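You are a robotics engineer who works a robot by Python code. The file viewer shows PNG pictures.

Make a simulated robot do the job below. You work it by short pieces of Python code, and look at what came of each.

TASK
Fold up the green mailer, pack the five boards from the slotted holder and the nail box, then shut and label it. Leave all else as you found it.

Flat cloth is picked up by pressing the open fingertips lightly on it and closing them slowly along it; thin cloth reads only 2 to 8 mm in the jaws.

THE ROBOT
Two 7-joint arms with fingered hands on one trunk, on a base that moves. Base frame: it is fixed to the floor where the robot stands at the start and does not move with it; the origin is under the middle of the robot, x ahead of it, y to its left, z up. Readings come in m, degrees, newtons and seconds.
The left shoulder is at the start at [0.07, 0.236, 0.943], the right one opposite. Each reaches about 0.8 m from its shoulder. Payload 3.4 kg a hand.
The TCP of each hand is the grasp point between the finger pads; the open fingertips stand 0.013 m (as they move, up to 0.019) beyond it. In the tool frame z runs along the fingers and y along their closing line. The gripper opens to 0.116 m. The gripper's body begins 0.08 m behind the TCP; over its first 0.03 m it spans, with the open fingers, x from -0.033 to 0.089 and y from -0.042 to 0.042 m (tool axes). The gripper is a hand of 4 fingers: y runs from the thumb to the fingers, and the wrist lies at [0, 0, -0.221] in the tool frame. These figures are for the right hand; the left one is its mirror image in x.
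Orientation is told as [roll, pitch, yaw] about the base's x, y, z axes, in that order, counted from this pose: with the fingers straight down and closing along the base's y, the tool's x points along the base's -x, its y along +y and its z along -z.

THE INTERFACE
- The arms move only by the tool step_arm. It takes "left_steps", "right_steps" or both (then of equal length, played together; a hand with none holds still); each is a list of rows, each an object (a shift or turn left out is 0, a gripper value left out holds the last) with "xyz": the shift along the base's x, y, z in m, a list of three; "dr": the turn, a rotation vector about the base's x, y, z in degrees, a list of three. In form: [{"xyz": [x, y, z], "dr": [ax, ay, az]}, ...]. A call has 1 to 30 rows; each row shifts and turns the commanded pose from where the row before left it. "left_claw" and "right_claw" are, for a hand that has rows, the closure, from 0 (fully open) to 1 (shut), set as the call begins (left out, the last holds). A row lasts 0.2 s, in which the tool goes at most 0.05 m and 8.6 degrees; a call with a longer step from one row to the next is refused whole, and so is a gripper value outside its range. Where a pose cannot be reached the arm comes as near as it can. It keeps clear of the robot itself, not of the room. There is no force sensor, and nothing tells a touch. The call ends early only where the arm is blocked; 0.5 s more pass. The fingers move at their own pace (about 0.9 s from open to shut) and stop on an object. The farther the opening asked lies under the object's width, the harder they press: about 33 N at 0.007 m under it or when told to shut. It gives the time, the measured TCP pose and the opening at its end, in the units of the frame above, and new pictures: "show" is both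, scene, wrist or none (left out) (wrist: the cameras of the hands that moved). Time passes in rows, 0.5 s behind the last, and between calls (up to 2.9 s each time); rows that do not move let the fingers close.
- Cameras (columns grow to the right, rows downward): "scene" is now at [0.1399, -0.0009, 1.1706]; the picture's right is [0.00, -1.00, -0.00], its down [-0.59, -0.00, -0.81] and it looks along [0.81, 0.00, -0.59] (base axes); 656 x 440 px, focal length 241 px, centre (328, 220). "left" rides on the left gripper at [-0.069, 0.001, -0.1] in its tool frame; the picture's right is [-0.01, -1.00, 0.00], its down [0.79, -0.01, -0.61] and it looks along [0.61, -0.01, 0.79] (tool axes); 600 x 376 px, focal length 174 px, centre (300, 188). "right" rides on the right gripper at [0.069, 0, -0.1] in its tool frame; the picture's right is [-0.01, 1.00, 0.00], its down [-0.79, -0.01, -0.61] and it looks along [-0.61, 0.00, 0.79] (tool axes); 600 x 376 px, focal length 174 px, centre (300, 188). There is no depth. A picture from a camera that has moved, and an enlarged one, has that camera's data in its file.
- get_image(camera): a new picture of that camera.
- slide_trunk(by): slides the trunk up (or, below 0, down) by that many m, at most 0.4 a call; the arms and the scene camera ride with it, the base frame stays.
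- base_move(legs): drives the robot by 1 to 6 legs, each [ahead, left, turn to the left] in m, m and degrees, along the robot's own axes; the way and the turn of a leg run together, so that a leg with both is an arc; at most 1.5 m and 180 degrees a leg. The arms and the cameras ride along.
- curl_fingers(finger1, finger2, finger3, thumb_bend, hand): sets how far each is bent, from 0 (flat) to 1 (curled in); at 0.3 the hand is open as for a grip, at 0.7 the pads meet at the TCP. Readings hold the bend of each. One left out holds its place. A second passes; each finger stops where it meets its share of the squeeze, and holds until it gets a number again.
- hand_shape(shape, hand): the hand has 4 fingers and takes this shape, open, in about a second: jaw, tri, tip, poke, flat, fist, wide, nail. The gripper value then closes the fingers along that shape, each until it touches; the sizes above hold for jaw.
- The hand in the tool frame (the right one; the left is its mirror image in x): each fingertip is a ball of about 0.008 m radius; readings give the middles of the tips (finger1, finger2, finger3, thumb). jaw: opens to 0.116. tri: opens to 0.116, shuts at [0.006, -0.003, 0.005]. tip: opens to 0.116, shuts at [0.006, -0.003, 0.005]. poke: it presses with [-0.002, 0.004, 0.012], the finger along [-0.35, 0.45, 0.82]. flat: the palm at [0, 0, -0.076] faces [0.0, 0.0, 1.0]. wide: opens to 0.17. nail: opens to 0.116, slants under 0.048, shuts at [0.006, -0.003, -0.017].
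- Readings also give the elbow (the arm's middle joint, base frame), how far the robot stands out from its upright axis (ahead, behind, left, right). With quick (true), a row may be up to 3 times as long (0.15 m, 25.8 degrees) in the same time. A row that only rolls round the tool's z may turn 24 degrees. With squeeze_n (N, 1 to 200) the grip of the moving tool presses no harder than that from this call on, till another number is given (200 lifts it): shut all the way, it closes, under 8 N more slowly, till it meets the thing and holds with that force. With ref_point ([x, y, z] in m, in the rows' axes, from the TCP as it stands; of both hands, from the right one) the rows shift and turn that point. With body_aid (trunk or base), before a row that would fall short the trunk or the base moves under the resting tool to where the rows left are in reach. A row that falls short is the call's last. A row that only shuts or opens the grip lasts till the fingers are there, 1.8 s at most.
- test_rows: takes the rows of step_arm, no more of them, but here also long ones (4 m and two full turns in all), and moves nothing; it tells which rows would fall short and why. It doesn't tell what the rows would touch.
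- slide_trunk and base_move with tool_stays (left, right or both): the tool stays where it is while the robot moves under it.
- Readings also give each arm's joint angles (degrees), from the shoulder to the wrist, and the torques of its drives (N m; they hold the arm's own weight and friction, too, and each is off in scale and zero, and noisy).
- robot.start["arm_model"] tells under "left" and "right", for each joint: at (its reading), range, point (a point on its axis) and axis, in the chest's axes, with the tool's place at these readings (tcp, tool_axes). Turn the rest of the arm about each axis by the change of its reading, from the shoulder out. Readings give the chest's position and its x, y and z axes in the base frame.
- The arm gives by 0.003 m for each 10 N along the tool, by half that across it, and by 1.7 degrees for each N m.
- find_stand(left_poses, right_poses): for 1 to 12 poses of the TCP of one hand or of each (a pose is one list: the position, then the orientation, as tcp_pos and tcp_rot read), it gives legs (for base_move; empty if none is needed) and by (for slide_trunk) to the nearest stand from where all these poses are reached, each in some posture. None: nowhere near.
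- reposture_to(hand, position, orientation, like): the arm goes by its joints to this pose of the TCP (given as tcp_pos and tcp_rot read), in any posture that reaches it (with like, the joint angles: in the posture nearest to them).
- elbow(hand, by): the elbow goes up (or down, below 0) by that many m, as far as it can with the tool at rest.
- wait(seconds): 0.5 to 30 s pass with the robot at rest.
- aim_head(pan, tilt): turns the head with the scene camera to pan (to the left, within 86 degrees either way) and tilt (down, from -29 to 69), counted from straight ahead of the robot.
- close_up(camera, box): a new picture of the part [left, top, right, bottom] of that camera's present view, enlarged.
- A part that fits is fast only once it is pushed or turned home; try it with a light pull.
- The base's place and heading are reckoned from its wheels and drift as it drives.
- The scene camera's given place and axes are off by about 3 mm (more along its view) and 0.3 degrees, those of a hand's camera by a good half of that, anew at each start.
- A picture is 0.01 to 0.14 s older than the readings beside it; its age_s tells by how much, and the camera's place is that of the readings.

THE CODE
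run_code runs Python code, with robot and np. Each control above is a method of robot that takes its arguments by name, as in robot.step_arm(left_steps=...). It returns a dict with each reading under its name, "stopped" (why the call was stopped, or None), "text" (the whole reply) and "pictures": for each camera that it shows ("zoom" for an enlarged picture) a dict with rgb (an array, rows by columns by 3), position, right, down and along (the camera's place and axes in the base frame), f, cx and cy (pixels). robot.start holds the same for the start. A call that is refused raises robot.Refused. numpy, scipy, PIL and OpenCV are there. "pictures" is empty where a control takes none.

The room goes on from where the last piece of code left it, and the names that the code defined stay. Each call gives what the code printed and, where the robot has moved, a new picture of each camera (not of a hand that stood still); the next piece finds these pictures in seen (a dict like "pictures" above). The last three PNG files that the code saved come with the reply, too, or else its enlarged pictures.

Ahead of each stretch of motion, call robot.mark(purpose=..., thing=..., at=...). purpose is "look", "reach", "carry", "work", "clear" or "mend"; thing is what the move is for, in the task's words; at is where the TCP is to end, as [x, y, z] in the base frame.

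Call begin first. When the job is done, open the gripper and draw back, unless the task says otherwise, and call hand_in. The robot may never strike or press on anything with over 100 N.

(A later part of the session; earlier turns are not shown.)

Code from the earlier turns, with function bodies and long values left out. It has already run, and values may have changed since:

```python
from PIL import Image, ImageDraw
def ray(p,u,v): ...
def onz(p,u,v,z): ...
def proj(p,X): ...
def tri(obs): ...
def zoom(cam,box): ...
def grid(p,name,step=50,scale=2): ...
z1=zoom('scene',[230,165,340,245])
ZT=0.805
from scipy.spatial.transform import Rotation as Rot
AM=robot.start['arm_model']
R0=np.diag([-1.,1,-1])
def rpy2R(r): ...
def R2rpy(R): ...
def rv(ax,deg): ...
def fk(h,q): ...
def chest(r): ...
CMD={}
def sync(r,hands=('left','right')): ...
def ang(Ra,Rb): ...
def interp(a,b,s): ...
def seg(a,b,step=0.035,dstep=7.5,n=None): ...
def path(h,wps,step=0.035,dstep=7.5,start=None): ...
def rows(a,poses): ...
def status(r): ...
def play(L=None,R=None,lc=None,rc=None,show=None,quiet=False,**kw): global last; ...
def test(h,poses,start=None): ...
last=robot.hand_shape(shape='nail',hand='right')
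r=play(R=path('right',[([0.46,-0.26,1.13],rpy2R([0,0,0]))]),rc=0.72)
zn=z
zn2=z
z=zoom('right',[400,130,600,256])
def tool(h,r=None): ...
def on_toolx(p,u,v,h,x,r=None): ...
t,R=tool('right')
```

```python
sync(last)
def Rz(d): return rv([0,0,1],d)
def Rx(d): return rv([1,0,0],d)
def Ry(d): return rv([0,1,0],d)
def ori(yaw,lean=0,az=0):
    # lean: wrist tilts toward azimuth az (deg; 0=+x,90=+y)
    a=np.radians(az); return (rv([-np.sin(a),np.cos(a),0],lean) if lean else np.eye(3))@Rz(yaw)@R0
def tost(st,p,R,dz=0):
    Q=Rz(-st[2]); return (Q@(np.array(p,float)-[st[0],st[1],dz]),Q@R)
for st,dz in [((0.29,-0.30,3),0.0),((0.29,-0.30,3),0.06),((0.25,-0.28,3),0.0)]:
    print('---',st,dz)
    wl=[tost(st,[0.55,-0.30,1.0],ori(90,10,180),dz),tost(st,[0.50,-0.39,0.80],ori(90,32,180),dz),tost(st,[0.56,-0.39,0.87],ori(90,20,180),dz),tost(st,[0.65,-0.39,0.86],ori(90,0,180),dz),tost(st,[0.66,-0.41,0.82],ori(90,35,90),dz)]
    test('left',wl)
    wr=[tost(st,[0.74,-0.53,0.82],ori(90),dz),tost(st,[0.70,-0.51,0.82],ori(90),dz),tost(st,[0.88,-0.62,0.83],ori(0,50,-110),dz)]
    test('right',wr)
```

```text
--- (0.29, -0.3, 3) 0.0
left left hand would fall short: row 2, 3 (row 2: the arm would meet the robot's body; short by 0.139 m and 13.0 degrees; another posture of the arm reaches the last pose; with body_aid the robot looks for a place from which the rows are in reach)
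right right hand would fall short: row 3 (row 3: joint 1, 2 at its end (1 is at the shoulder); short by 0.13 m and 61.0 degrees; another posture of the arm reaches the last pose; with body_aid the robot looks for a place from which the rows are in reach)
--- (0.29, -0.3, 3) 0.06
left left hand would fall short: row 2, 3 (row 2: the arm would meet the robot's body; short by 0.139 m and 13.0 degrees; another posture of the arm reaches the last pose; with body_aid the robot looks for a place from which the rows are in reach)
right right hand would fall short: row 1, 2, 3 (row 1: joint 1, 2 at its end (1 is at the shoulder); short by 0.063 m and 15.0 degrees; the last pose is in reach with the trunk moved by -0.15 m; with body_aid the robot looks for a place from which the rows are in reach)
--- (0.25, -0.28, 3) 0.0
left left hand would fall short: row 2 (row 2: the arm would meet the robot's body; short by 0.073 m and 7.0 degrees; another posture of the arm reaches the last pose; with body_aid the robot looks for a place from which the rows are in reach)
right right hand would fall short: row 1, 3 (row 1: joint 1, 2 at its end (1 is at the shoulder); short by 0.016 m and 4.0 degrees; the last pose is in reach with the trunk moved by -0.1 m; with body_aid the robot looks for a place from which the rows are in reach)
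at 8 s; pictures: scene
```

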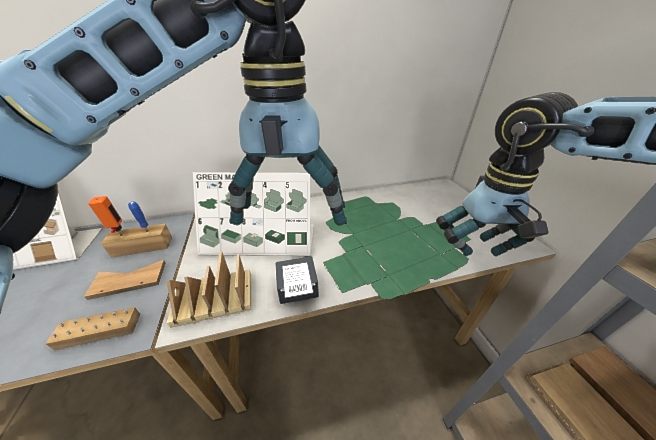

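```python
def _rot(ax,th):
    x,y,z=ax; c,s=np.cos(th),np.sin(th); C=1-c
    return np.array([[c+x*x*C,x*y*C-z*s,x*z*C+y*s],[y*x*C+z*s,c+y*y*C,y*z*C-x*s],[z*x*C-y*s,z*y*C+x*s,c+z*z*C]])
MM={h:{k:np.array(v,float) for k,v in AM[h].items()} for h in AM}
for h in MM: MM[h]['axis']/=np.linalg.norm(MM[h]['axis'],axis=1)[:,None]
def fkj(h,q):
    m=MM[h]; R=np.eye(3); t=np.zeros(3); pts=[]; axs=[]
    for i in range(7):
        p=m['point'][i]; Ri=_rot(m['axis'][i],np.radians(q[i]-m['at'][i]))
        pts.append(R@p+t); axs.append(R@m['axis'][i])
        t=R@(p-Ri@p)+t; R=R@Ri
    P=R@m['tcp']+t; pts=np.array(pts); axs=np.array(axs)
    J=np.vstack([np.cross(axs,P-pts).T,axs.T*0.25])
    return P,R@m['tool_axes'].T,pts,J
def ik(h,p,R,q0,qpref=None,it=60,k=0.0):
    q=np.array(q0,float); lo,hi=MM[h]['range'].T
    for _ in range(it):
        P,Rr,pts,J=fkj(h,q)
        e=np.r_[p-P,0.25*Rot.from_matrix(R@Rr.T).as_rotvec()]
        Ji=J.T@np.linalg.inv(J@J.T+1e-4*np.eye(6))
        dq=np.degrees(Ji@e)
        if qpref is not None and _<it-10: dq+=0.2*(np.eye(7)-Ji@J)@(np.array(qpref)-q)
        m=np.abs(dq).max()
        if m>15: dq*=15/m
        q=np.clip(q+dq,lo+1,hi-1)
        if qpref is None and np.linalg.norm(e)<1e-4: break
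    P,Rr,pts,J=fkj(h,q)
    return q,np.linalg.norm(np.r_[p-P,0.25*Rot.from_matrix(R@Rr.T).as_rotvec()]),pts
def family(h,p,R,n=60,seed=0):
    rng=np.random.default_rng(seed); lo,hi=MM[h]['range'].T; out=[]
    for i in range(n):
        q0=np.array([rng.uniform(-20,110),rng.uniform(0,80),rng.uniform(-90,60),rng.uniform(40,130),rng.uniform(-120,120),rng.uniform(20,100),rng.uniform(-150,150)])
        q,e,pts=ik(h,p,R,q0)
        if e<1e-3 and q[1]<90 and q[5]>0: out.append((q,pts))
    out.sort(key=lambda o:o[1][3][2]); return out
def showfam(h,pose,cz,k=4):
    f=family(h,pose[0]-[0,0,cz],pose[1]); print(h,pose[0],len(f))
    for i in np.unique(np.linspace(0,len(f)-1,k).astype(int)) if f else []: print('   q',np.round(f[i][0]),'elb',np.round(f[i][1][3]+[0,0,cz],3),'wr',np.round(f[i][1][5]+[0,0,cz],3))
st=(0.28,-0.29,3)
for pose in [tost(st,[0.50,-0.39,0.80],ori(90,32,180)),tost(st,[0.65,-0.39,0.86],ori(90,0,180)),tost(st,[0.66,-0.41,0.82],ori(90,35,90))]: showfam('left',pose,1.25)
for pose in [(np.array([0.46,-0.26,1.13]),ori(60)),tost(st,[0.70,-0.51,0.82],ori(90)),tost(st,[0.85,-0.62,0.83],ori(0,50,-110))]: showfam('right',pose,1.25)
```

```text
left [ 0.2145 -0.1114  0.8   ] 38
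   q [ -4.  -2. -82.  95. 145.  90.  77.] elb [0.056 0.197 0.978] wr [ 0.097 -0.105  0.988]
   q [-37. -15. -57.  95. 116.  66.  56.] elb [-0.073  0.143  1.034] wr [ 0.097 -0.105  0.988]
   q [  45.  -12. -120.   95. -163.   98.  121.] elb [0.244 0.154 1.056] wr [ 0.097 -0.105  0.988]
   q [  59.  -22. -129.   95. -146.   91.  135.] elb [0.27  0.114 1.11 ] wr [ 0.097 -0.105  0.988]
left [ 0.3643 -0.1192  0.86  ] 25
   q [  30.  -16.  -57.   75. -163.  104.   58.] elb [0.209 0.139 1.035] wr [ 0.364 -0.119  1.081]
   q [  44.   -9.  -73.   75. -140.   97.   70.] elb [0.26  0.167 1.066] wr [ 0.364 -0.119  1.081]
   q [  60.   -7.  -89.   75. -120.   86.   79.] elb [0.3   0.177 1.115] wr [ 0.364 -0.119  1.081]
   q [  99.  -22. -133.   75.  -64.   49.   81.] elb [0.314 0.115 1.27 ] wr [ 0.365 -0.119  1.081]
left [ 0.3732 -0.1397  0.82  ] 33
   q [  11.   -8.  -38.   83. -151.   76.   35.] elb [0.143 0.179 0.992] wr [ 0.38  -0.013  1.001]
   q [  27.    5.  -60.   83. -132.   64.   50.] elb [0.207 0.238 1.013] wr [ 0.38  -0.013  1.001]
   q [  46.   12.  -83.   83. -117.   50.   62.] elb [0.267 0.264 1.062] wr [ 0.38  -0.013  1.001]
   q [  94.  -12. -146.   83.   13.    5.   -3.] elb [0.333 0.164 1.245] wr [ 0.38  -0.013  1.001]
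right [ 0.46 -0.26  1.13] 23
   q [ 78.  54. -57. 103. -92. 114.  77.] elb [ 0.248 -0.442  1.229] wr [ 0.46  -0.26   1.352]
   q [ 78.  54. -57. 103. -92. 114.  77.] elb [ 0.248 -0.442  1.229] wr [ 0.46  -0.26   1.352]
   q [ 80.  54. -59. 103. -91. 113.  77.] elb [ 0.247 -0.443  1.233] wr [ 0.46  -0.26   1.352]
   q [ 144.   46. -141.  103.  -57.   77.   67.] elb [ 0.205 -0.419  1.402] wr [ 0.46  -0.26   1.352]
right [ 0.4079 -0.2417  0.82  ] 47
   q [  4. -16.  12. 105. 163. 105. -13.] elb [ 0.117 -0.167  0.989] wr [ 0.408 -0.242  1.042]
   q [  6. -22.  17. 105. 157. 103. -19.] elb [ 0.123 -0.141  0.998] wr [ 0.408 -0.242  1.042]
   q [  24.   48.  -47.  105. -130.   87.   44.] elb [ 0.167 -0.425  1.077] wr [ 0.408 -0.242  1.042]
   q [  85.   52. -123.  105. -104.   55.   61.] elb [ 0.254 -0.435  1.22 ] wr [ 0.408 -0.242  1.042]
right [ 0.5519 -0.3594  0.83  ] 42
   q [  41.   26.   18.   26. -125.   86.   51.] elb [ 0.248 -0.361  1.086] wr [ 0.486 -0.516  0.972]
   q [ 44.  38. -38.  26. -69.  75.  53.] elb [ 0.24  -0.391  1.104] wr [ 0.486 -0.516  0.972]
   q [ 50.  42. -66.  26. -45.  70.  50.] elb [ 0.244 -0.399  1.117] wr [ 0.486 -0.516  0.972]
   q [  67.   40. -133.   26.   16.   67.   37.] elb [ 0.266 -0.394  1.146] wr [ 0.486 -0.516  0.972]
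at 8 s; pictures: none, as the robot has not moved
```

```python
for st,dz in [((0.21,-0.26,0),0.0),((0.24,-0.28,0),0.0),((0.24,-0.28,0),0.08),((0.27,-0.30,0),0.0),((0.27,-0.30,0),0.08),((0.27,-0.30,0),0.14)]:
  for az,lean in ((180,30),(150,35)):
    print('---',st,dz,az,lean,end=' ')
    wl=[tost(st,[0.60,-0.30,1.0],ori(90,10,az),dz),tost(st,[0.505,-0.38,0.80],ori(90,lean,az),dz),tost(st,[0.56,-0.38,0.87],ori(90,20,az),dz),tost(st,[0.65,-0.38,0.86],ori(90,0,180),dz),tost(st,[0.66,-0.41,0.82],ori(90,35,90),dz)]
    t=robot.test_rows(left_steps=rows(CMD['left'],wl)); print(t['text'].split('\n')[0][:150])
```

```text
--- (0.21, -0.26, 0) 0.0 180 30 every row is in reach
--- (0.21, -0.26, 0) 0.0 150 35 every row is in reach
--- (0.24, -0.28, 0) 0.0 180 30 every row is in reach
--- (0.24, -0.28, 0) 0.0 150 35 every row is in reach
--- (0.24, -0.28, 0) 0.08 180 30 every row is in reach
--- (0.24, -0.28, 0) 0.08 150 35 every row is in reach
--- (0.27, -0.3, 0) 0.0 180 30 left hand would fall short: row 2 (row 2: the arm would meet the robot's body; short by 0.063 m and 5.0 degrees; another posture of the arm reaches th
--- (0.27, -0.3, 0) 0.0 150 35 every row is in reach
--- (0.27, -0.3, 0) 0.08 180 30 every row is in reach
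--- (0.27, -0.3, 0) 0.08 150 35 every row is in reach
--- (0.27, -0.3, 0) 0.14 180 30 every row is in reach
--- (0.27, -0.3, 0) 0.14 150 35 left hand would fall short: row 2 (row 2: joint 3, 5 at its end (1 is at the shoulder); short by 0.012 m and 2.0 degrees; another posture of the arm r
at 8 s; pictures: scene
```

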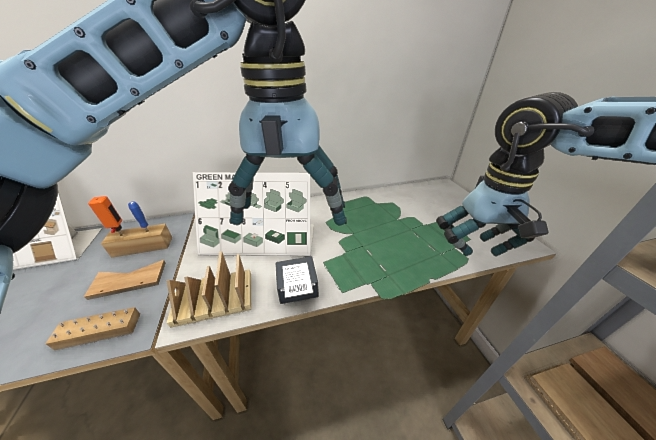

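```python
TH=15.2
def toT(p): return (Rz(-TH)@np.array(p).T).T
c,C=chest(last)
pose=(np.array([0.45,-0.21,1.03]),ori(75))
f=family('right',pose[0]-c,pose[1])
for q,pts in f[::3]: print(np.round(q),np.round(pts[3]+c,3))
q0=np.array(last['right_joint angles'])
qt=min(f,key=lambda o:abs(o[0][0]-70))[0]; print(qt)
for s in np.linspace(0,1,9):
    P,Rr,pts,J=fkj('right',q0+(qt-q0)*s); print(np.round(P+c,3),'elb',np.round(pts[3]+c,3),'wr',np.round(pts[5]+c,3),'T',np.round(toT(P+c)[:2],3),np.round(toT(pts[3]+c)[:2],3),np.round(toT(pts[5]+c)[:2],3))
```

```text
[  62.   46.  -49.  109. -103.  114.   69.] [ 0.261 -0.418  1.134]
[  62.   46.  -49.  109. -103.  114.   69.] [ 0.261 -0.418  1.134]
[  62.   46.  -49.  109. -103.  114.   69.] [ 0.261 -0.418  1.134]
[  62.   46.  -49.  109. -103.  114.   69.] [ 0.261 -0.418  1.134]
[ 69.  50. -58. 109. -98. 109.  70.] [ 0.259 -0.429  1.159]
[ 73.  51. -64. 109. -96. 106.  70.] [ 0.258 -0.434  1.172]
[ 83.  53. -75. 109. -91. 100.  70.] [ 0.256 -0.439  1.199]
[ 111.   53. -108.  109.  -79.   85.   69.] [ 0.249 -0.438  1.273]
[ 68.9708  49.6091 -58.423  109.265  -98.0545 108.5797  69.609 ]
[ 0.458 -0.258  1.137] elb [ 0.195 -0.411  1.387] wr [ 0.457 -0.257  1.358] T [ 0.375 -0.369] [ 0.08  -0.448] [ 0.373 -0.368]
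[ 0.444 -0.349  1.148] elb [ 0.146 -0.451  1.369] wr [ 0.433 -0.347  1.369] T [ 0.337 -0.453] [ 0.023 -0.474] [ 0.327 -0.448]
[ 0.419 -0.409  1.133] elb [ 0.109 -0.482  1.333] wr [ 0.406 -0.416  1.354] T [ 0.297 -0.505] [-0.021 -0.493] [ 0.283 -0.507]
[ 0.4   -0.433  1.099] elb [ 0.091 -0.502  1.285] wr [ 0.39  -0.455  1.32 ] T [ 0.272 -0.522] [-0.044 -0.508] [ 0.257 -0.542]
[ 0.394 -0.422  1.061] elb [ 0.094 -0.51   1.233] wr [ 0.392 -0.462  1.279] T [ 0.27  -0.511] [-0.043 -0.517] [ 0.257 -0.548]
[ 0.403 -0.385  1.029] elb [ 0.119 -0.506  1.188] wr [ 0.41  -0.434  1.245] T [ 0.288 -0.477] [-0.018 -0.52 ] [ 0.281 -0.526]
[ 0.42  -0.33   1.014] elb [ 0.16  -0.491  1.158] wr [ 0.434 -0.378  1.23 ] T [ 0.318 -0.428] [ 0.026 -0.515] [ 0.32  -0.478]
[ 0.437 -0.268  1.015] elb [ 0.21  -0.464  1.147] wr [ 0.451 -0.299  1.234] T [ 0.351 -0.374] [ 0.081 -0.503] [ 0.357 -0.407]
[ 0.45 -0.21  1.03] elb [ 0.259 -0.429  1.159] wr [ 0.45  -0.21   1.252] T [ 0.379 -0.321] [ 0.138 -0.482] [ 0.379 -0.321]
at 8 s; pictures: none, as the robot has not moved
```

```python
robot.mark(purpose='reach',thing='green mailer',at=[0.45,-0.21,1.03])
last=robot.hand_shape(shape='jaw',hand='right')
last=robot.reposture_to(hand='right',position=[0.45,-0.21,1.03],orientation=[0,0,75],like=[float(x) for x in qt])
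sync(last); status(last); print(last['stands out'])
ok=last['stopped'] is None and last['right_elbow'][0]>0.2
if ok:
    robot.mark(purpose='reach',thing='green mailer',at=[0.815,-0.25,1.03])
    last=robot.base_move(legs=[[0.23,-0.08,18.2],[0.031,-0.168,0]])
    sync(last); status(last); print(last['robot x, y, heading'],last['stands out'])
    last=robot.aim_head(pan=-10,tilt=55)
    sync(last)
```

```text
t 11.2 stopped None
left [0.4065 0.055  1.2614] [0.1, 0.1, 0.0] err mm [0. 0. 0.] deg 0.0 open 0.1158 elb [0.3, 0.3043, 1.3433] q [117.8, 20.3, -75.2, 84.3, -64.1, 115.2, -16.6]
right [ 0.4507 -0.2091  1.0311] [-0.2, 0.0, 74.9] err mm [0. 0. 0.] deg 0.0 open 0.1159 elb [0.2582, -0.4283, 1.1615] q [70.6, 50.3, -59.8, 109.9, -97.1, 108.0, 70.2]
chest [0.0035, -0.001, 1.2133]
[0.53, 0.263, 0.375, 0.505]
t 15.1 stopped None
left [ 0.6812 -0.0079  1.2619] [0.1, 0.1, 18.6] err mm [0. 0. 0.] deg 0.0 open 0.1158 elb [0.504, 0.1939, 1.3435] q [117.8, 20.3, -75.2, 84.3, -64.1, 115.2, -16.6]
right [ 0.8052 -0.2462  1.0301] [0.0, 0.1, 93.4] err mm [0. 0. 0.] deg 0.0 open 0.1159 elb [0.6922, -0.5138, 1.1632] q [70.6, 50.3, -59.7, 109.8, -96.9, 108.1, 70.2]
chest [0.3152, -0.1875, 1.2127]
[0.3106, -0.1852, 18.6] [0.53, 0.263, 0.375, 0.505]
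at 16 s; pictures: scene, right, left
```

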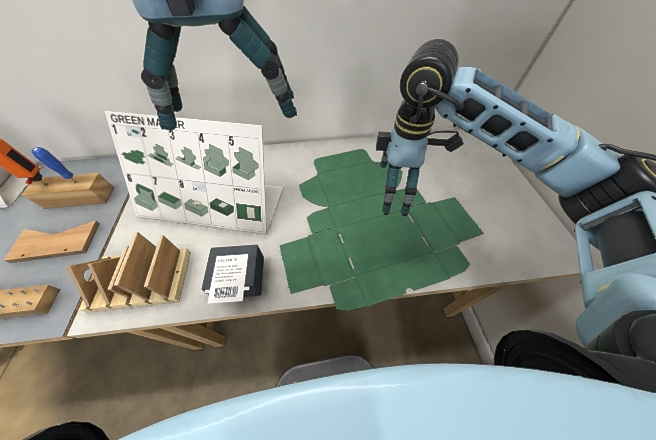

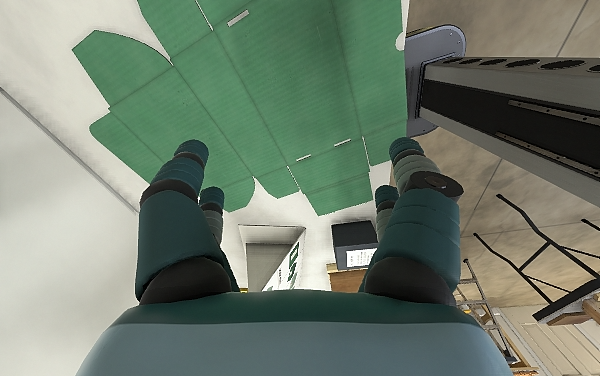

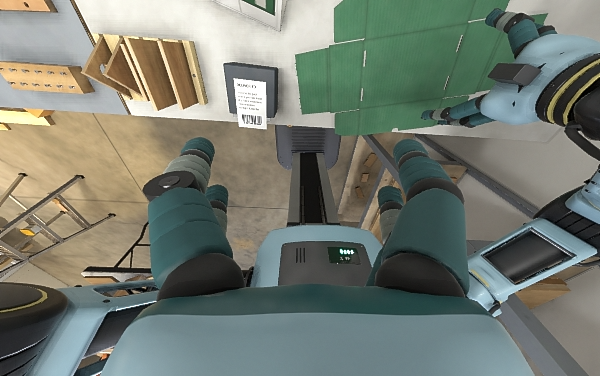

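```python
S3=dict(seen)
z=zoom('right',[200,190,400,310]); grid(z,'a.png')
z=zoom('left',[0,0,300,188]); grid(z,'b.png')
z=zoom('left',[300,100,600,376]); grid(z,'c.png')
```

```text
at 16 s; pictures: a.png, b.png, c.png
```

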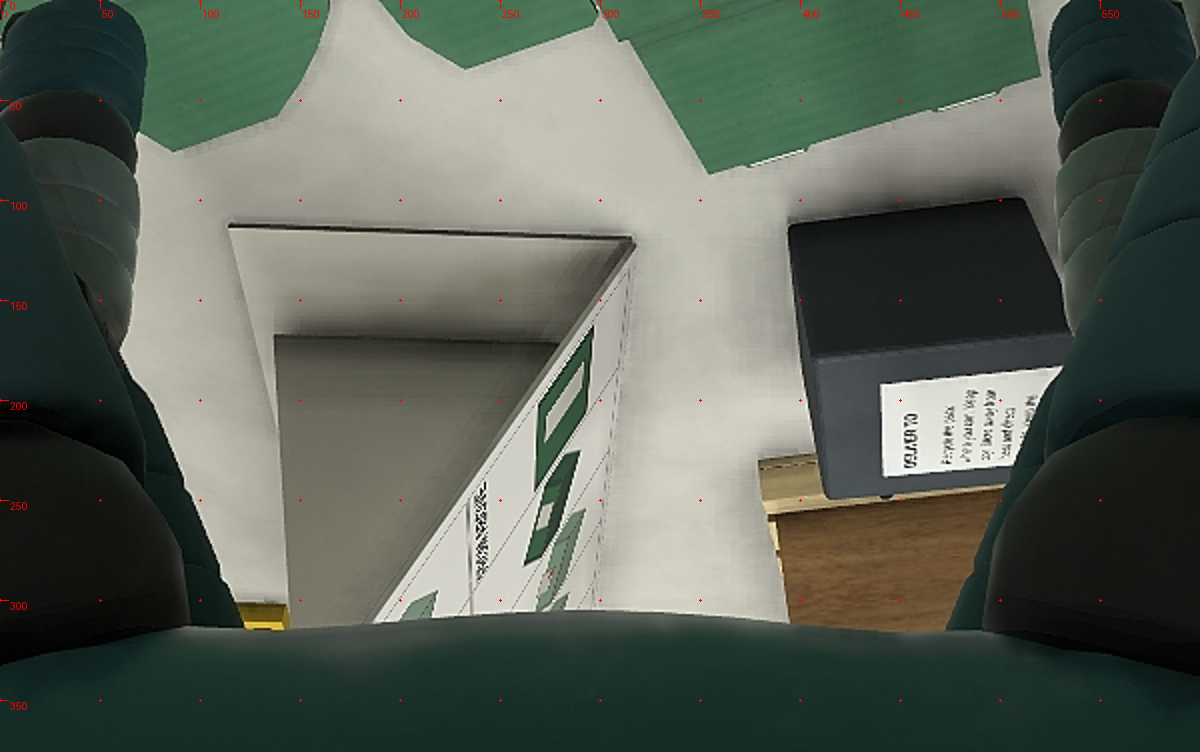

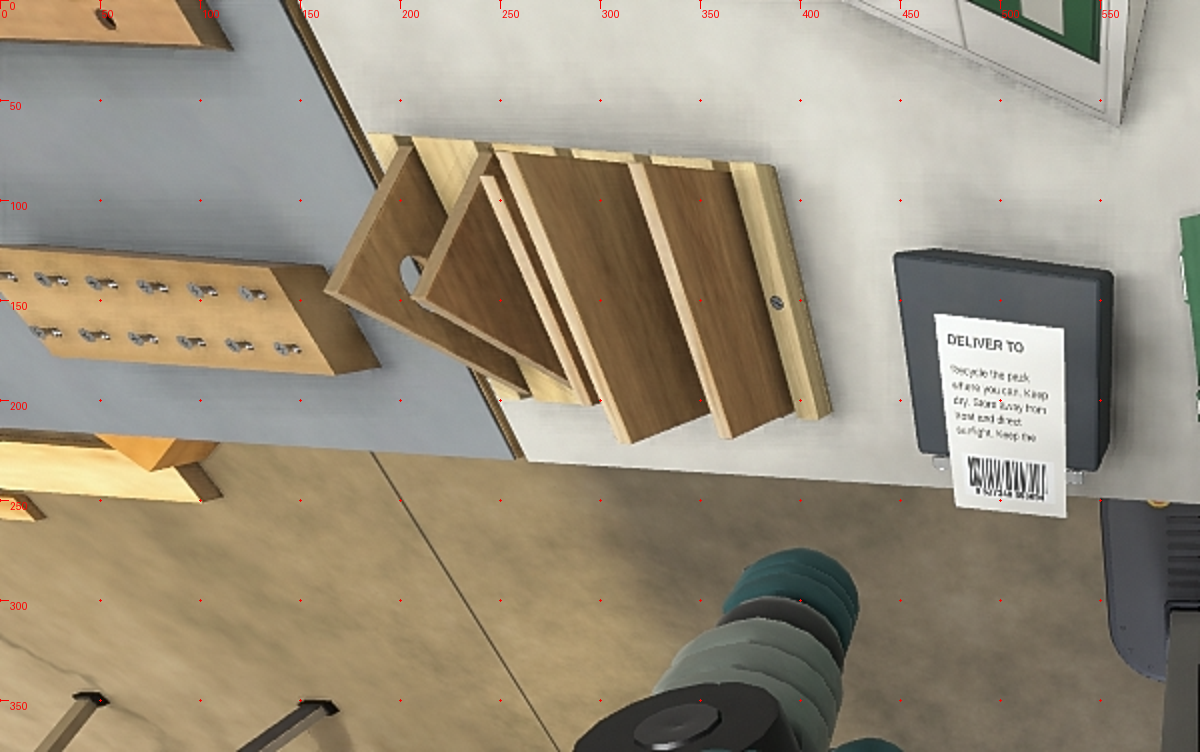

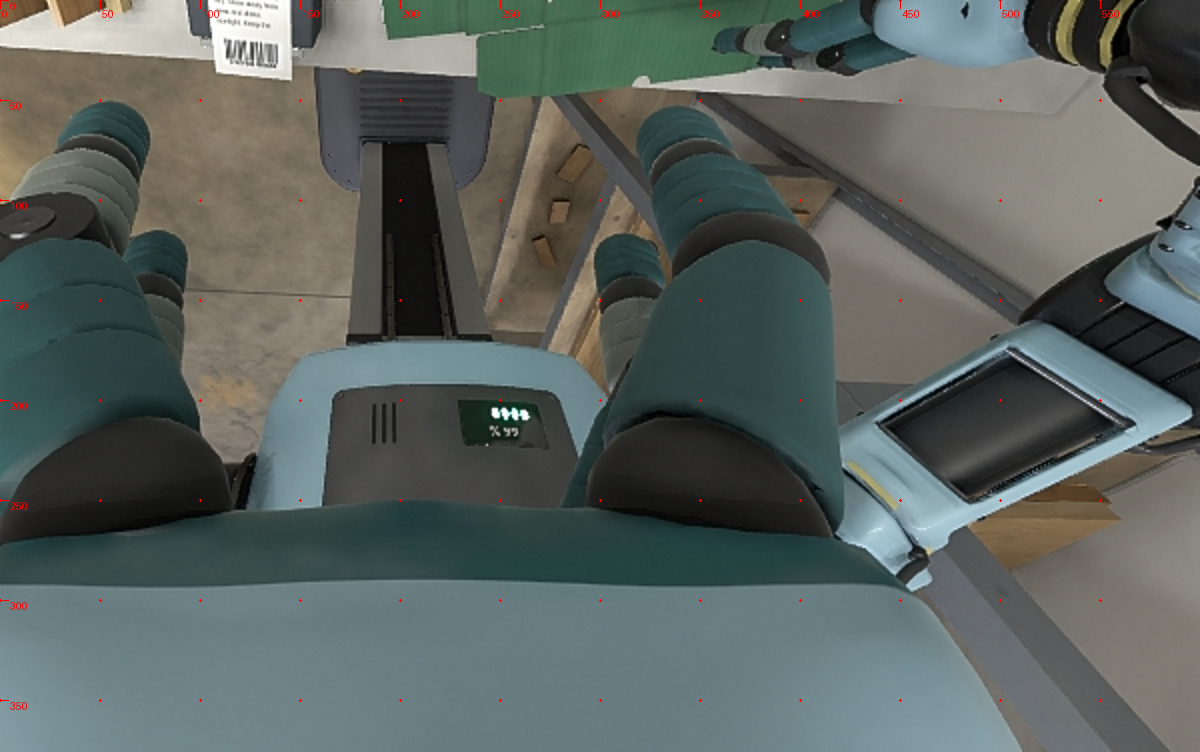

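```python
z=zoom('right',[200,190,400,310]); print('yellow',onz(z,265/2,603/2,ZT),onz(z,238/2,603/2,ZT),onz(z,288/2,604/2,ZT))
A=zoom('scene',[270,140,495,320]); grid(A,'a.png')
B=zoom('right',[60,0,420,226]); grid(B,'b.png')
Cc=zoom('left',[280,0,520,150]); grid(Cc,'c.png')
```

```text
yellow [1.0053 0.4747 0.805 ] [1.0242 0.4756 0.805 ] [0.9893 0.4755 0.805 ]
at 16 s; pictures: a.png, b.png, c.png
```

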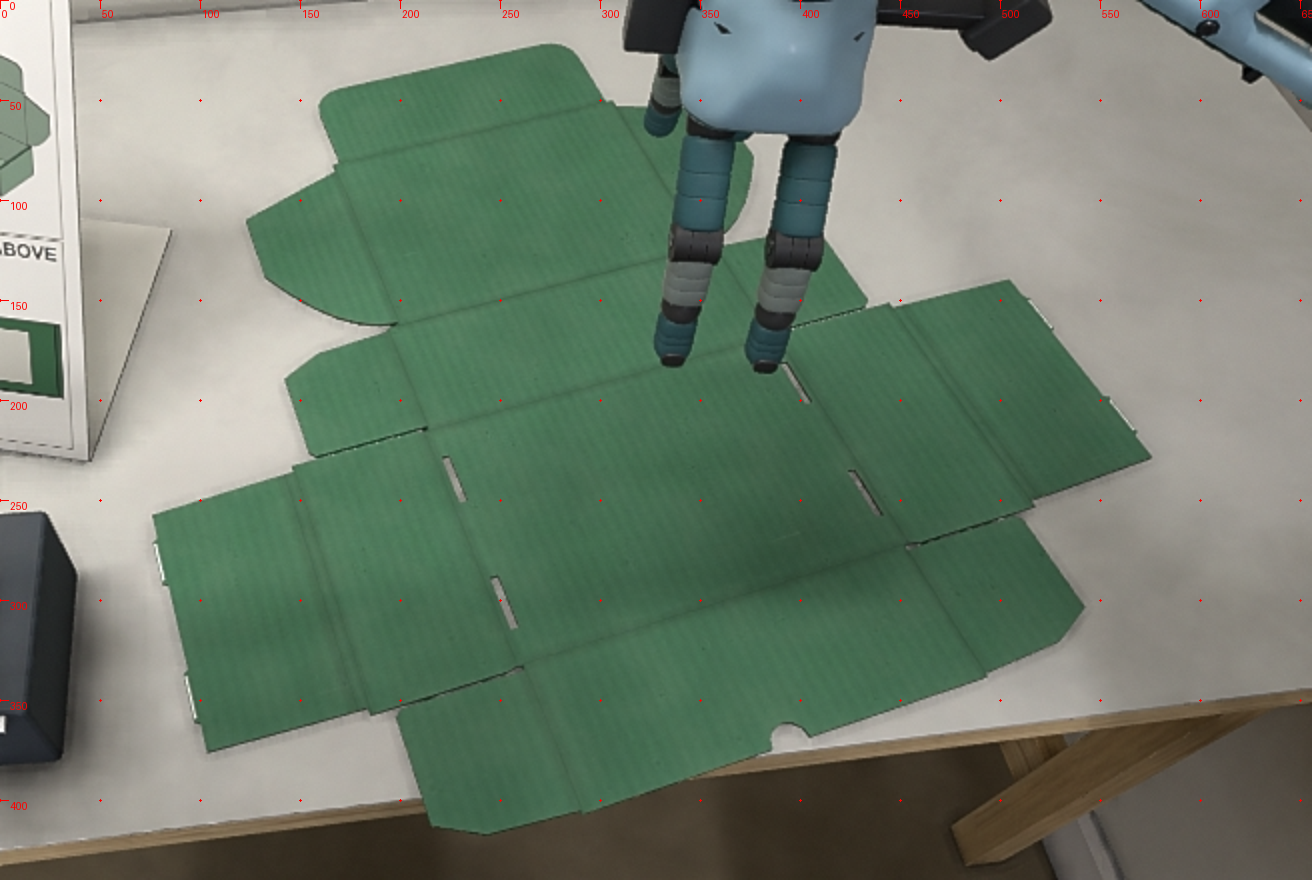

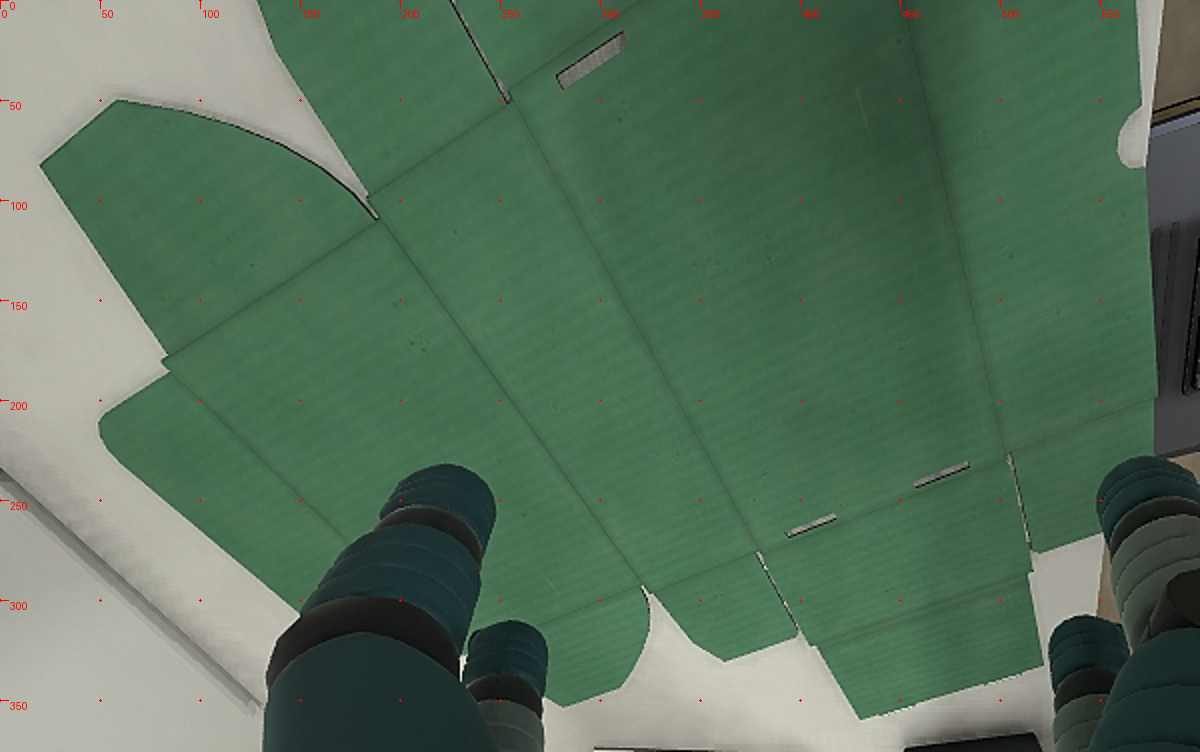

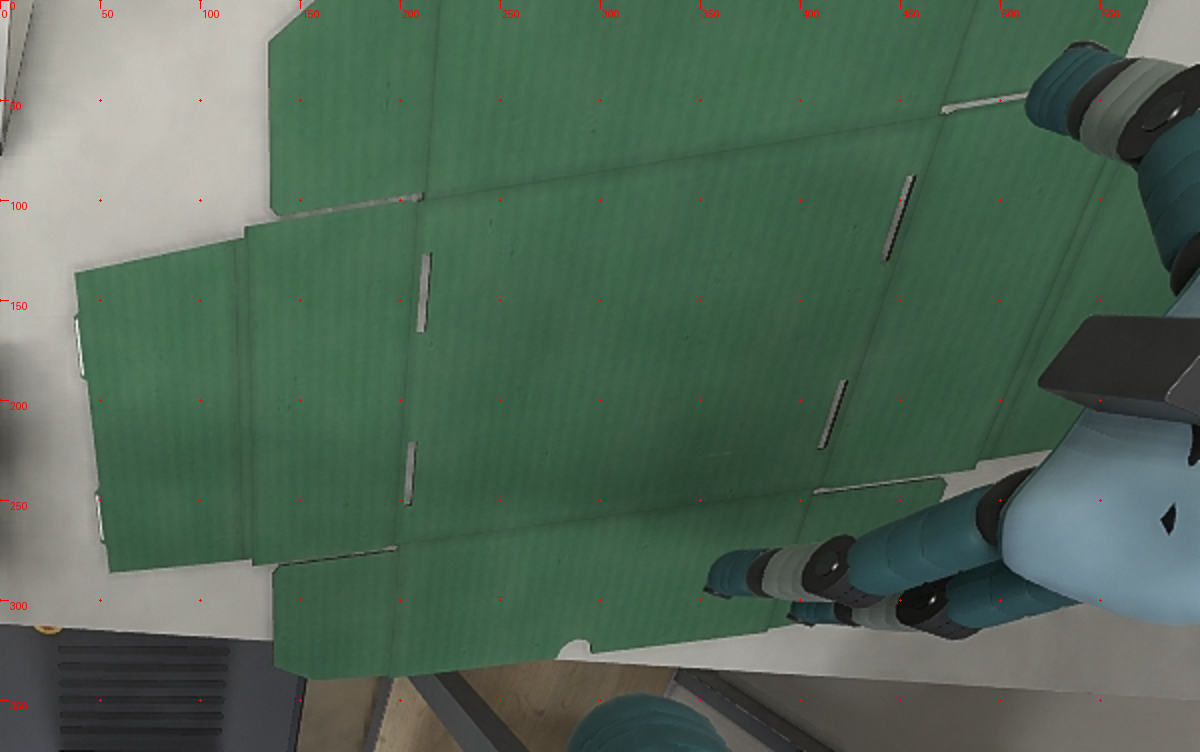

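```python
obs={'FL':[(A,523,667),(B,1008,452),(Cc,397,548)],'BL':[(A,428,429),(B,757,551),(Cc,424,196)],'FR':[(A,906,545),(Cc,813,491)],'BR':[(B,510,101),(Cc,942,112)],
'inLf':[(A,208,751),(B,1044,664),(Cc,109,572)],'inLb':[(A,153,515),(B,860,719),(Cc,75,273)],'earBL':[(A,285,380),(B,725,660),(Cc,268,42)],'notchR':[(A,809,736),(B,1142,105),(Cc,591,652)]}
for k,o in obs.items():
    X,res=tri([(p,u/2,v/2) for p,u,v in o]); print(k,X,res*1000)
ZS=0.808
f=lambda p,u,v: onz(p,u/2,v/2,ZS)
FL,FR,BL=f(A,523,667),f(A,906,545),f(A,428,429)
ev=(FL-FR)/np.linalg.norm(FL-FR); eu=np.array([ev[1],-ev[0],0]); O=(FR+BL)/2
print(O,np.degrees(np.arctan2(eu[1],eu[0])))
def uv(X): return np.round(np.array([(X-O)@eu,(X-O)@ev])*1000,1)
for k,(u,v) in dict(FL=(523,667),FR=(906,545),BL=(428,429),fwL=(583,813),fwR=(986,677),ear1=(486,833),ear2=(432,825),ear3=(397,715),ear1R=(1060,641),ear2R=(1084,606),oLf=(371,714),oLb=(293,466),iLf0=(368,709),iLf=(208,751),iLb=(153,515),oRf=(1034,507),oRb=(889,304),iRf=(1151,457),iRb=(1009,280),slot1=(492,577),slot2=(517,628),slot3=(443,458),slot4=(466,500),slotR1=(849,471),slotR2=(883,514),lidL=(396,324),bwL=(388,331),earb1=(320,353),earb2=(285,380),flap1=(265,277),flap2=(246,220),flap3=(335,172),lidtL=(334,165),lidtR=(612,101),tuckL=(330,91),tuckR=(555,44),tabL1=(154,541),tabL2=(161,585),edge1=(0,848),edge2=(1310,688)).items(): print(k,uv(f(A,u,v)),end='; ')
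print()
for k,(u,v) in dict(BR=(510,101),bwR=(367,197),lidR=(378,218),fl1=(280,143),fl2=(117,100),fl3=(40,165),fl4=(168,353),lidtR=(161,361),tk=(170,372),tk2=(100,425),slot1=(556,77),slot2=(563,89),slot3=(623,32),slot4=(627,46),FL=(1008,452),BL=(757,551),lidL=(643,586)).items(): print(k,uv(f(B,u,v)),end='; ')
print()
for p,pp in ((A,[(0,848),(1310,688)]),(Cc,[(0,624),(1200,698)])):
    e=[onz(p,u/2,v/2,ZT) for u,v in pp]; d=e[0]-e[1]; print(e,np.degrees(np.arctan2(-d[0],d[1])),toT(e[0]),toT(e[1]))
```

```text
FL [ 0.6832 -0.197   0.8056] [1.1908 0.2693 1.3195]
BL [ 0.8275 -0.1256  0.8066] [1.6074 0.3983 1.3201]
FR [ 0.7887 -0.408   0.8062] [1.8885 1.8885]
BR [ 0.9311 -0.3352  0.807 ] [0.1177 0.1177]
inLf [ 0.6137 -0.0389  0.8059] [1.419  0.5389 1.4493]
inLb [0.744  0.0254 0.8069] [1.3865 0.3991 1.2936]
earBL [ 0.8508 -0.0313  0.8061] [1.7448 0.3141 1.5668]
notchR [ 0.668  -0.3473  0.8062] [1.2956 0.6561 1.2786]
[ 0.8081 -0.2681  0.808 ] 26.614306257520585
FL [-80.1 118.9]; FR [ -80.1 -117.4]; BL [ 80.1 117.4]; fwL [-160.8  118.8]; fwR [-162.4 -114.9]; ear1 [-154.8  168.5]; ear2 [-142.8  192.8]; ear3 [-84.1 191.7]; ear1R [-157.3 -165.3]; ear2R [-143.9 -190.7]; oLf [-79.4 204.6]; oLb [ 80.3 203.1]; iLf0 [-76.3 205.3]; iLf [-71.9 290.5]; iLb [ 73.4 289.7]; oRf [ -81.7 -202.4]; oRb [  78.5 -204.2]; iRf [ -74.3 -290.4]; iRb [  71.6 -291.9]; slot1 [-25.2 115.8]; slot2 [-58.2 113.7]; slot3 [ 57.6 115.7]; slot4 [ 26.1 112.5]; slotR1 [ -26.4 -112.1]; slotR2 [ -58.3 -115.8]; lidL [163.7 110.5]; bwL [159.8 117.3]; earb1 [156.4 164.2]; earb2 [142.9 191.1]; flap1 [229.1 181.6]; flap2 [283.5 181.1]; flap3 [309.1 108.8]; lidtL [316.1 107.4]; lidtR [ 316.1 -111.7]; tuckL [393.   87.8]; tuckR [390.6 -96.3]; tabL1 [ 56.5 292.6]; tabL2 [ 28.  294.4]; edge1 [-87. 399.]; edge2 [-221.3 -275.5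]; 
BR [  79.5 -114.8]; bwR [ 160.1 -115.3]; lidR [ 161.8 -107.6]; fl1 [ 179. -144.]; fl2 [ 228.6 -180.8]; fl3 [ 281.7 -181.1]; fl4 [ 307.3 -109.3]; lidtR [ 314.5 -108.3]; tk [ 315.7 -102.9]; tk2 [ 379.3 -100.6]; slot1 [  57.4 -113. ]; slot2 [  57.1 -108.9]; slot3 [  25.  -112.9]; slot4 [  25.8 -108.9]; FL [-79.5 118.1]; BL [ 80.6 118.5]; lidL [162.2 111.8]; 
[array([0.5521, 0.0507, 0.805 ]), array([ 0.7352, -0.6157,  0.805 ])] 15.359546705213 [ 0.5461 -0.0958  0.805 ] [ 0.548  -0.7869  0.805 ]
[array([0.5614, 0.0172, 0.805 ]), array([ 0.7745, -0.7482,  0.805 ])] 15.560187412981792 [ 0.5463 -0.1306  0.805 ] [ 0.5512 -0.9251  0.805 ]
at 16 s; pictures: none, as the robot has not moved
```

```python
TH=15.4; EDGE=0.546; ZT=0.803; ZS=0.806
def fromT(p): return (Rz(TH)@np.array(p,float).T).T
# panels in flat mm coordinates (u back, v left); hinge = (point, outward dir)
def mk():
    Pn={}
    Pn['base']=(None,None,[(-80,-119),(80,-119),(80,119),(-80,119)])
    Pn['fw']=('base',((-80,0),(-1,0)),[(-80,-117),(-80,117),(-161.5,117),(-161.5,12),(-151,7),(-151,-7),(-161.5,-12),(-161.5,-117)])
    Pn['bw']=('base',((80,0),(1,0)),[(80,-117),(162,-117),(162,117),(80,117)])
    Pn['lid']=('bw',((162,0),(1,0)),[(162,-110),(315,-110),(315,110),(162,110)])
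    Pn['tuck']=('lid',((315,0),(1,0)),[(315,-103),(378,-103),(392,-90),(392,90),(378,103),(315,103)])
    for s,n in ((1,'L'),(-1,'R')):
        Pn['fe'+n]=('fw',((0,117*s),(0,s)),[(-82,117*s),(-83,191*s),(-143,191*s),(-156,166*s),(-160,117*s)])
        Pn['be'+n]=('bw',((0,117*s),(0,s)),[(82,117*s),(83,191*s),(143,191*s),(156,165*s),(160,117*s)])
        Pn['ow'+n]=('base',((0,119*s),(0,s)),[(-80,119*s),(-80,203.5*s),(80,203.5*s),(80,119*s)])
        Pn['ro'+n]=('ow'+n,((0,203.5*s),(0,s)),[(-76,203.5*s),(-76,211*s),(76,211*s),(76,203.5*s)])
        Pn['iw'+n]=('ro'+n,((0,211*s),(0,s)),[(-76,211*s),(-73,290.5*s),(-57,290.5*s),(-56,294*s),(-28,294*s),(-27,290.5*s),(27,290.5*s),(28,294*s),(56,294*s),(57,290.5*s),(73,290.5*s),(76,211*s)])
        Pn['fl'+n]=('lid',((0,110*s),(0,s)),[(163,110*s),(168,126*s),(179,144*s),(200,163*s),(229,181*s),(282,181*s),(308,110*s)])
    return Pn
PN=mk()
BOX=dict(x=0.8085,y=-0.267,z=ZS,yaw=26.4,pitch=0.,roll=0.)
ANG={k:0. for k in PN if k!='base'}
def boxT(b=None):
    b=b or BOX; return Rz(b['yaw'])@Ry(b['pitch'])@Rx(b['roll']),np.array([b['x'],b['y'],b['z']])
def panelT(name,a=None,b=None):
    a=a or ANG
    if name=='base': return boxT(b)
    par,(hp,d),_=PN[name]; R,t=panelT(par,a,b)
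    hp=np.r_[np.array(hp)/1000,0]; ax=np.cross(np.r_[d,0],[0,0,1.]); Q=_rot(ax,np.radians(a[name]))
    return R@Q,t+R@(hp-Q@hp)
def ppt(name,u,v,w=0,a=None,b=None):
    R,t=panelT(name,a,b); return t+R@np.array([u,v,w])/1000
def poly(name,a=None,b=None):
    R,t=panelT(name,a,b); P=np.array(PN[name][2])/1000; return t+np.c_[P,np.zeros(len(P))]@R.T
def bp(u,v,w,b=None):
    R,t=boxT(b); return t+R@np.array([u,v,w])/1000
def tob(p,b=None):
    R,t=boxT(b); return np.round((np.array(p)-t)@R*1000,1)
def overlay(p,name,a=None,b=None,scale=2,extra=(),only=None,ticks=True):
    im=Image.fromarray(p['rgb']).resize((p['rgb'].shape[1]*scale,p['rgb'].shape[0]*scale),Image.BICUBIC); d=ImageDraw.Draw(im)
    for k in (only if only is not None else PN):
        P=poly(k,a,b); P=np.vstack([P,P[:1]])
        for i in range(len(P)-1):
            if min((P[i]-p['position'])@p['along'],(P[i+1]-p['position'])@p['along'])>0.01:
                d.line([tuple(proj(p,P[i])*scale),tuple(proj(p,P[i+1])*scale)],fill=(255,255,0),width=1)
    for X in extra:
        u,v=proj(p,X)*scale; d.ellipse([u-3,v-3,u+3,v+3],outline=(255,0,0))
    if ticks:
        for u in range(0,im.size[0],100): d.line([(u,0),(u,8)],fill=(255,0,0)); d.text((u+2,8),str(u),fill=(255,0,0))
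        for v in range(0,im.size[1],100): d.line([(0,v),(8,v)],fill=(255,0,0)); d.text((10,v),str(v),fill=(255,0,0))
    im.save(name)
def tips(h,r=None):
    r=r or last; t,R=tool(h,r); return t+np.array(r[h+'_fingertips'])@R.T
# finger joint places of the open jaw from the start picture
for k,(u,v) in {'tip':(131,588),'dip':(136,482),'pip':(120,272)}.items(): print(k,on_toolx(z1,u/2,v/2,'left',0.019 if k!='pip' else 0.03,robot.start)*1000)
overlay(A,'a.png',extra=tips('right')); overlay(B,'b.png',extra=tips('right'))
```

```text
tip [19.     63.4067  1.6497]
dip [ 19.      59.5428 -13.1647]
pip [ 30.      50.4747 -46.2939]
at 16 s; pictures: a.png, b.png
```

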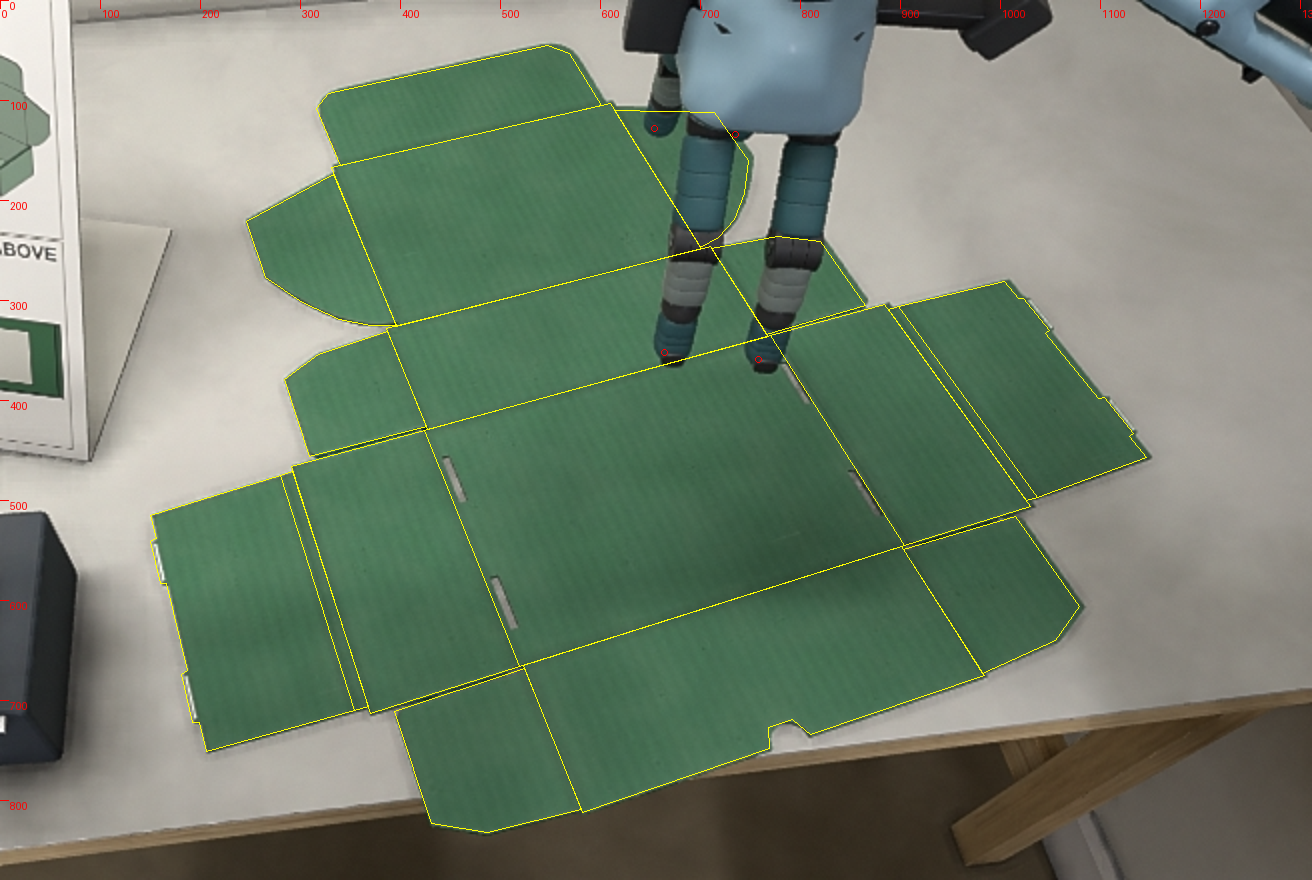

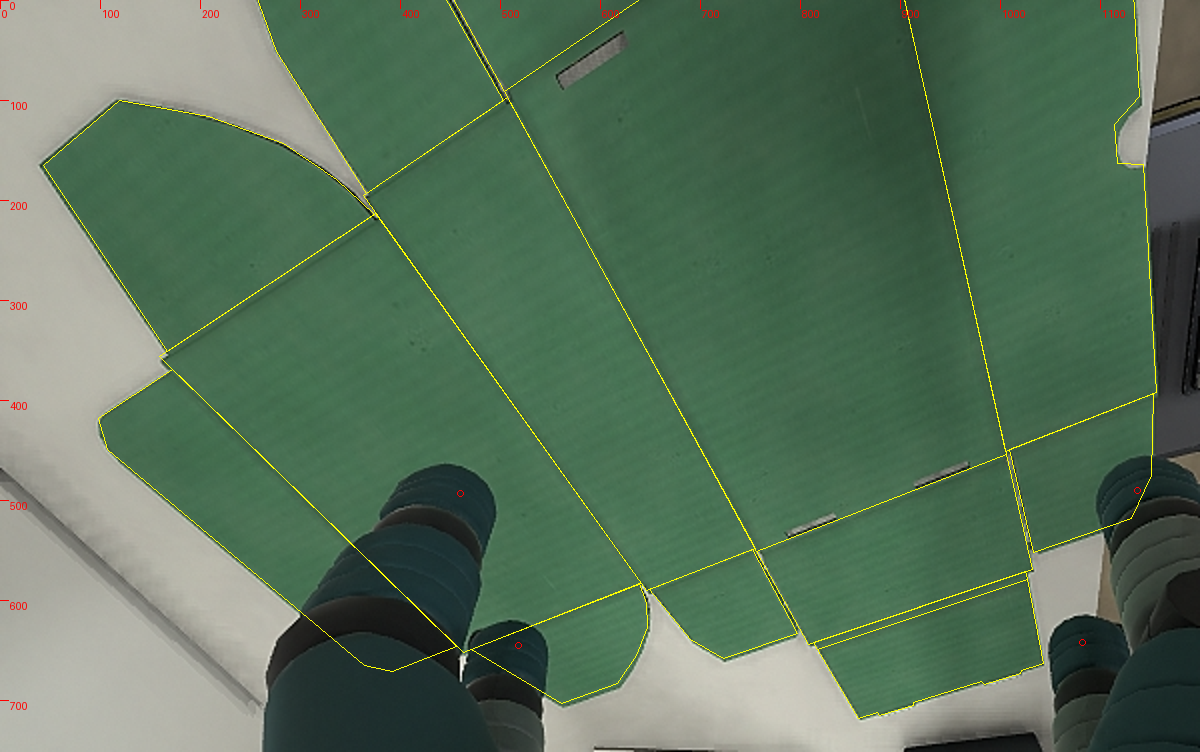

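```python
def at_tip(P,R,tl): return (np.array(P,float)-R@np.array(tl,float),R)
B1=dict(BOX); p=fromT([0.671,-0.465,0]); B1.update(x=p[0],y=p[1],yaw=TH)
Rh=ori(TH+90,32,TH+180)
Lpre=at_tip(bp(-190,75,45,B1),Rh,[0,0.029,-0.018])
Rtop=(bp(40,-40,13+8),ori(26.4))
Lp=path('left',[Lpre],step=0.035); Rp=path('right',[(bp(40,-40,70),ori(26.4)),(Rtop[0],Rtop[1],0.02)])
test('left',Lp); test('right',Rp)
robot.mark(purpose='reach',thing='green mailer',at=[float(x) for x in Rtop[0]])
last=robot.hand_shape(shape='nail',hand='left')
r=play(L=Lp,R=Rp,lc=0.64,rc=0.0)
print(r['left_fingertips'],r['right_fingertips'])
```

```text
left left hand would fall short: row 13, 14 (row 13: the arm would meet the robot's body; short by 0.024 m and 5.0 degrees; the last pose is in reach with the trunk moved by 0.05 m; with body_aid the robot looks for a place from which the rows are in reach)
right every row is in reach
t 21.0 stopped None
left [ 0.6079 -0.2091  0.902 ] [-28.5, -2.8, 95.1] err mm [ 7.7 30.1 50.9] deg 11.2 open 0.0416 elb [0.5753, 0.0347, 1.2335] q [97.1, -17.6, -113.5, 113.8, -118.4, 81.1, 124.3]
right [ 0.8626 -0.2832  0.8283] [0.0, -0.3, 26.7] err mm [0.5 1.8 1.3] deg 0.4 open 0.1159 elb [0.6687, -0.5193, 1.0999] q [52.6, 49.1, -68.0, 89.7, -113.8, 82.2, 119.3]
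chest [0.3147, -0.1902, 1.2133]
[[-0.0186, 0.0257, -0.0145], [0.0188, 0.0255, -0.0142], [0.0191, -0.0264, -0.015], [-0.0189, -0.0272, -0.0143]] [[0.0187, 0.066, 0.0051], [-0.0195, 0.0662, 0.0048], [-0.0185, -0.0666, 0.0042], [0.0194, -0.0665, 0.0047]]
at 21 s; pictures: scene, right, left
```

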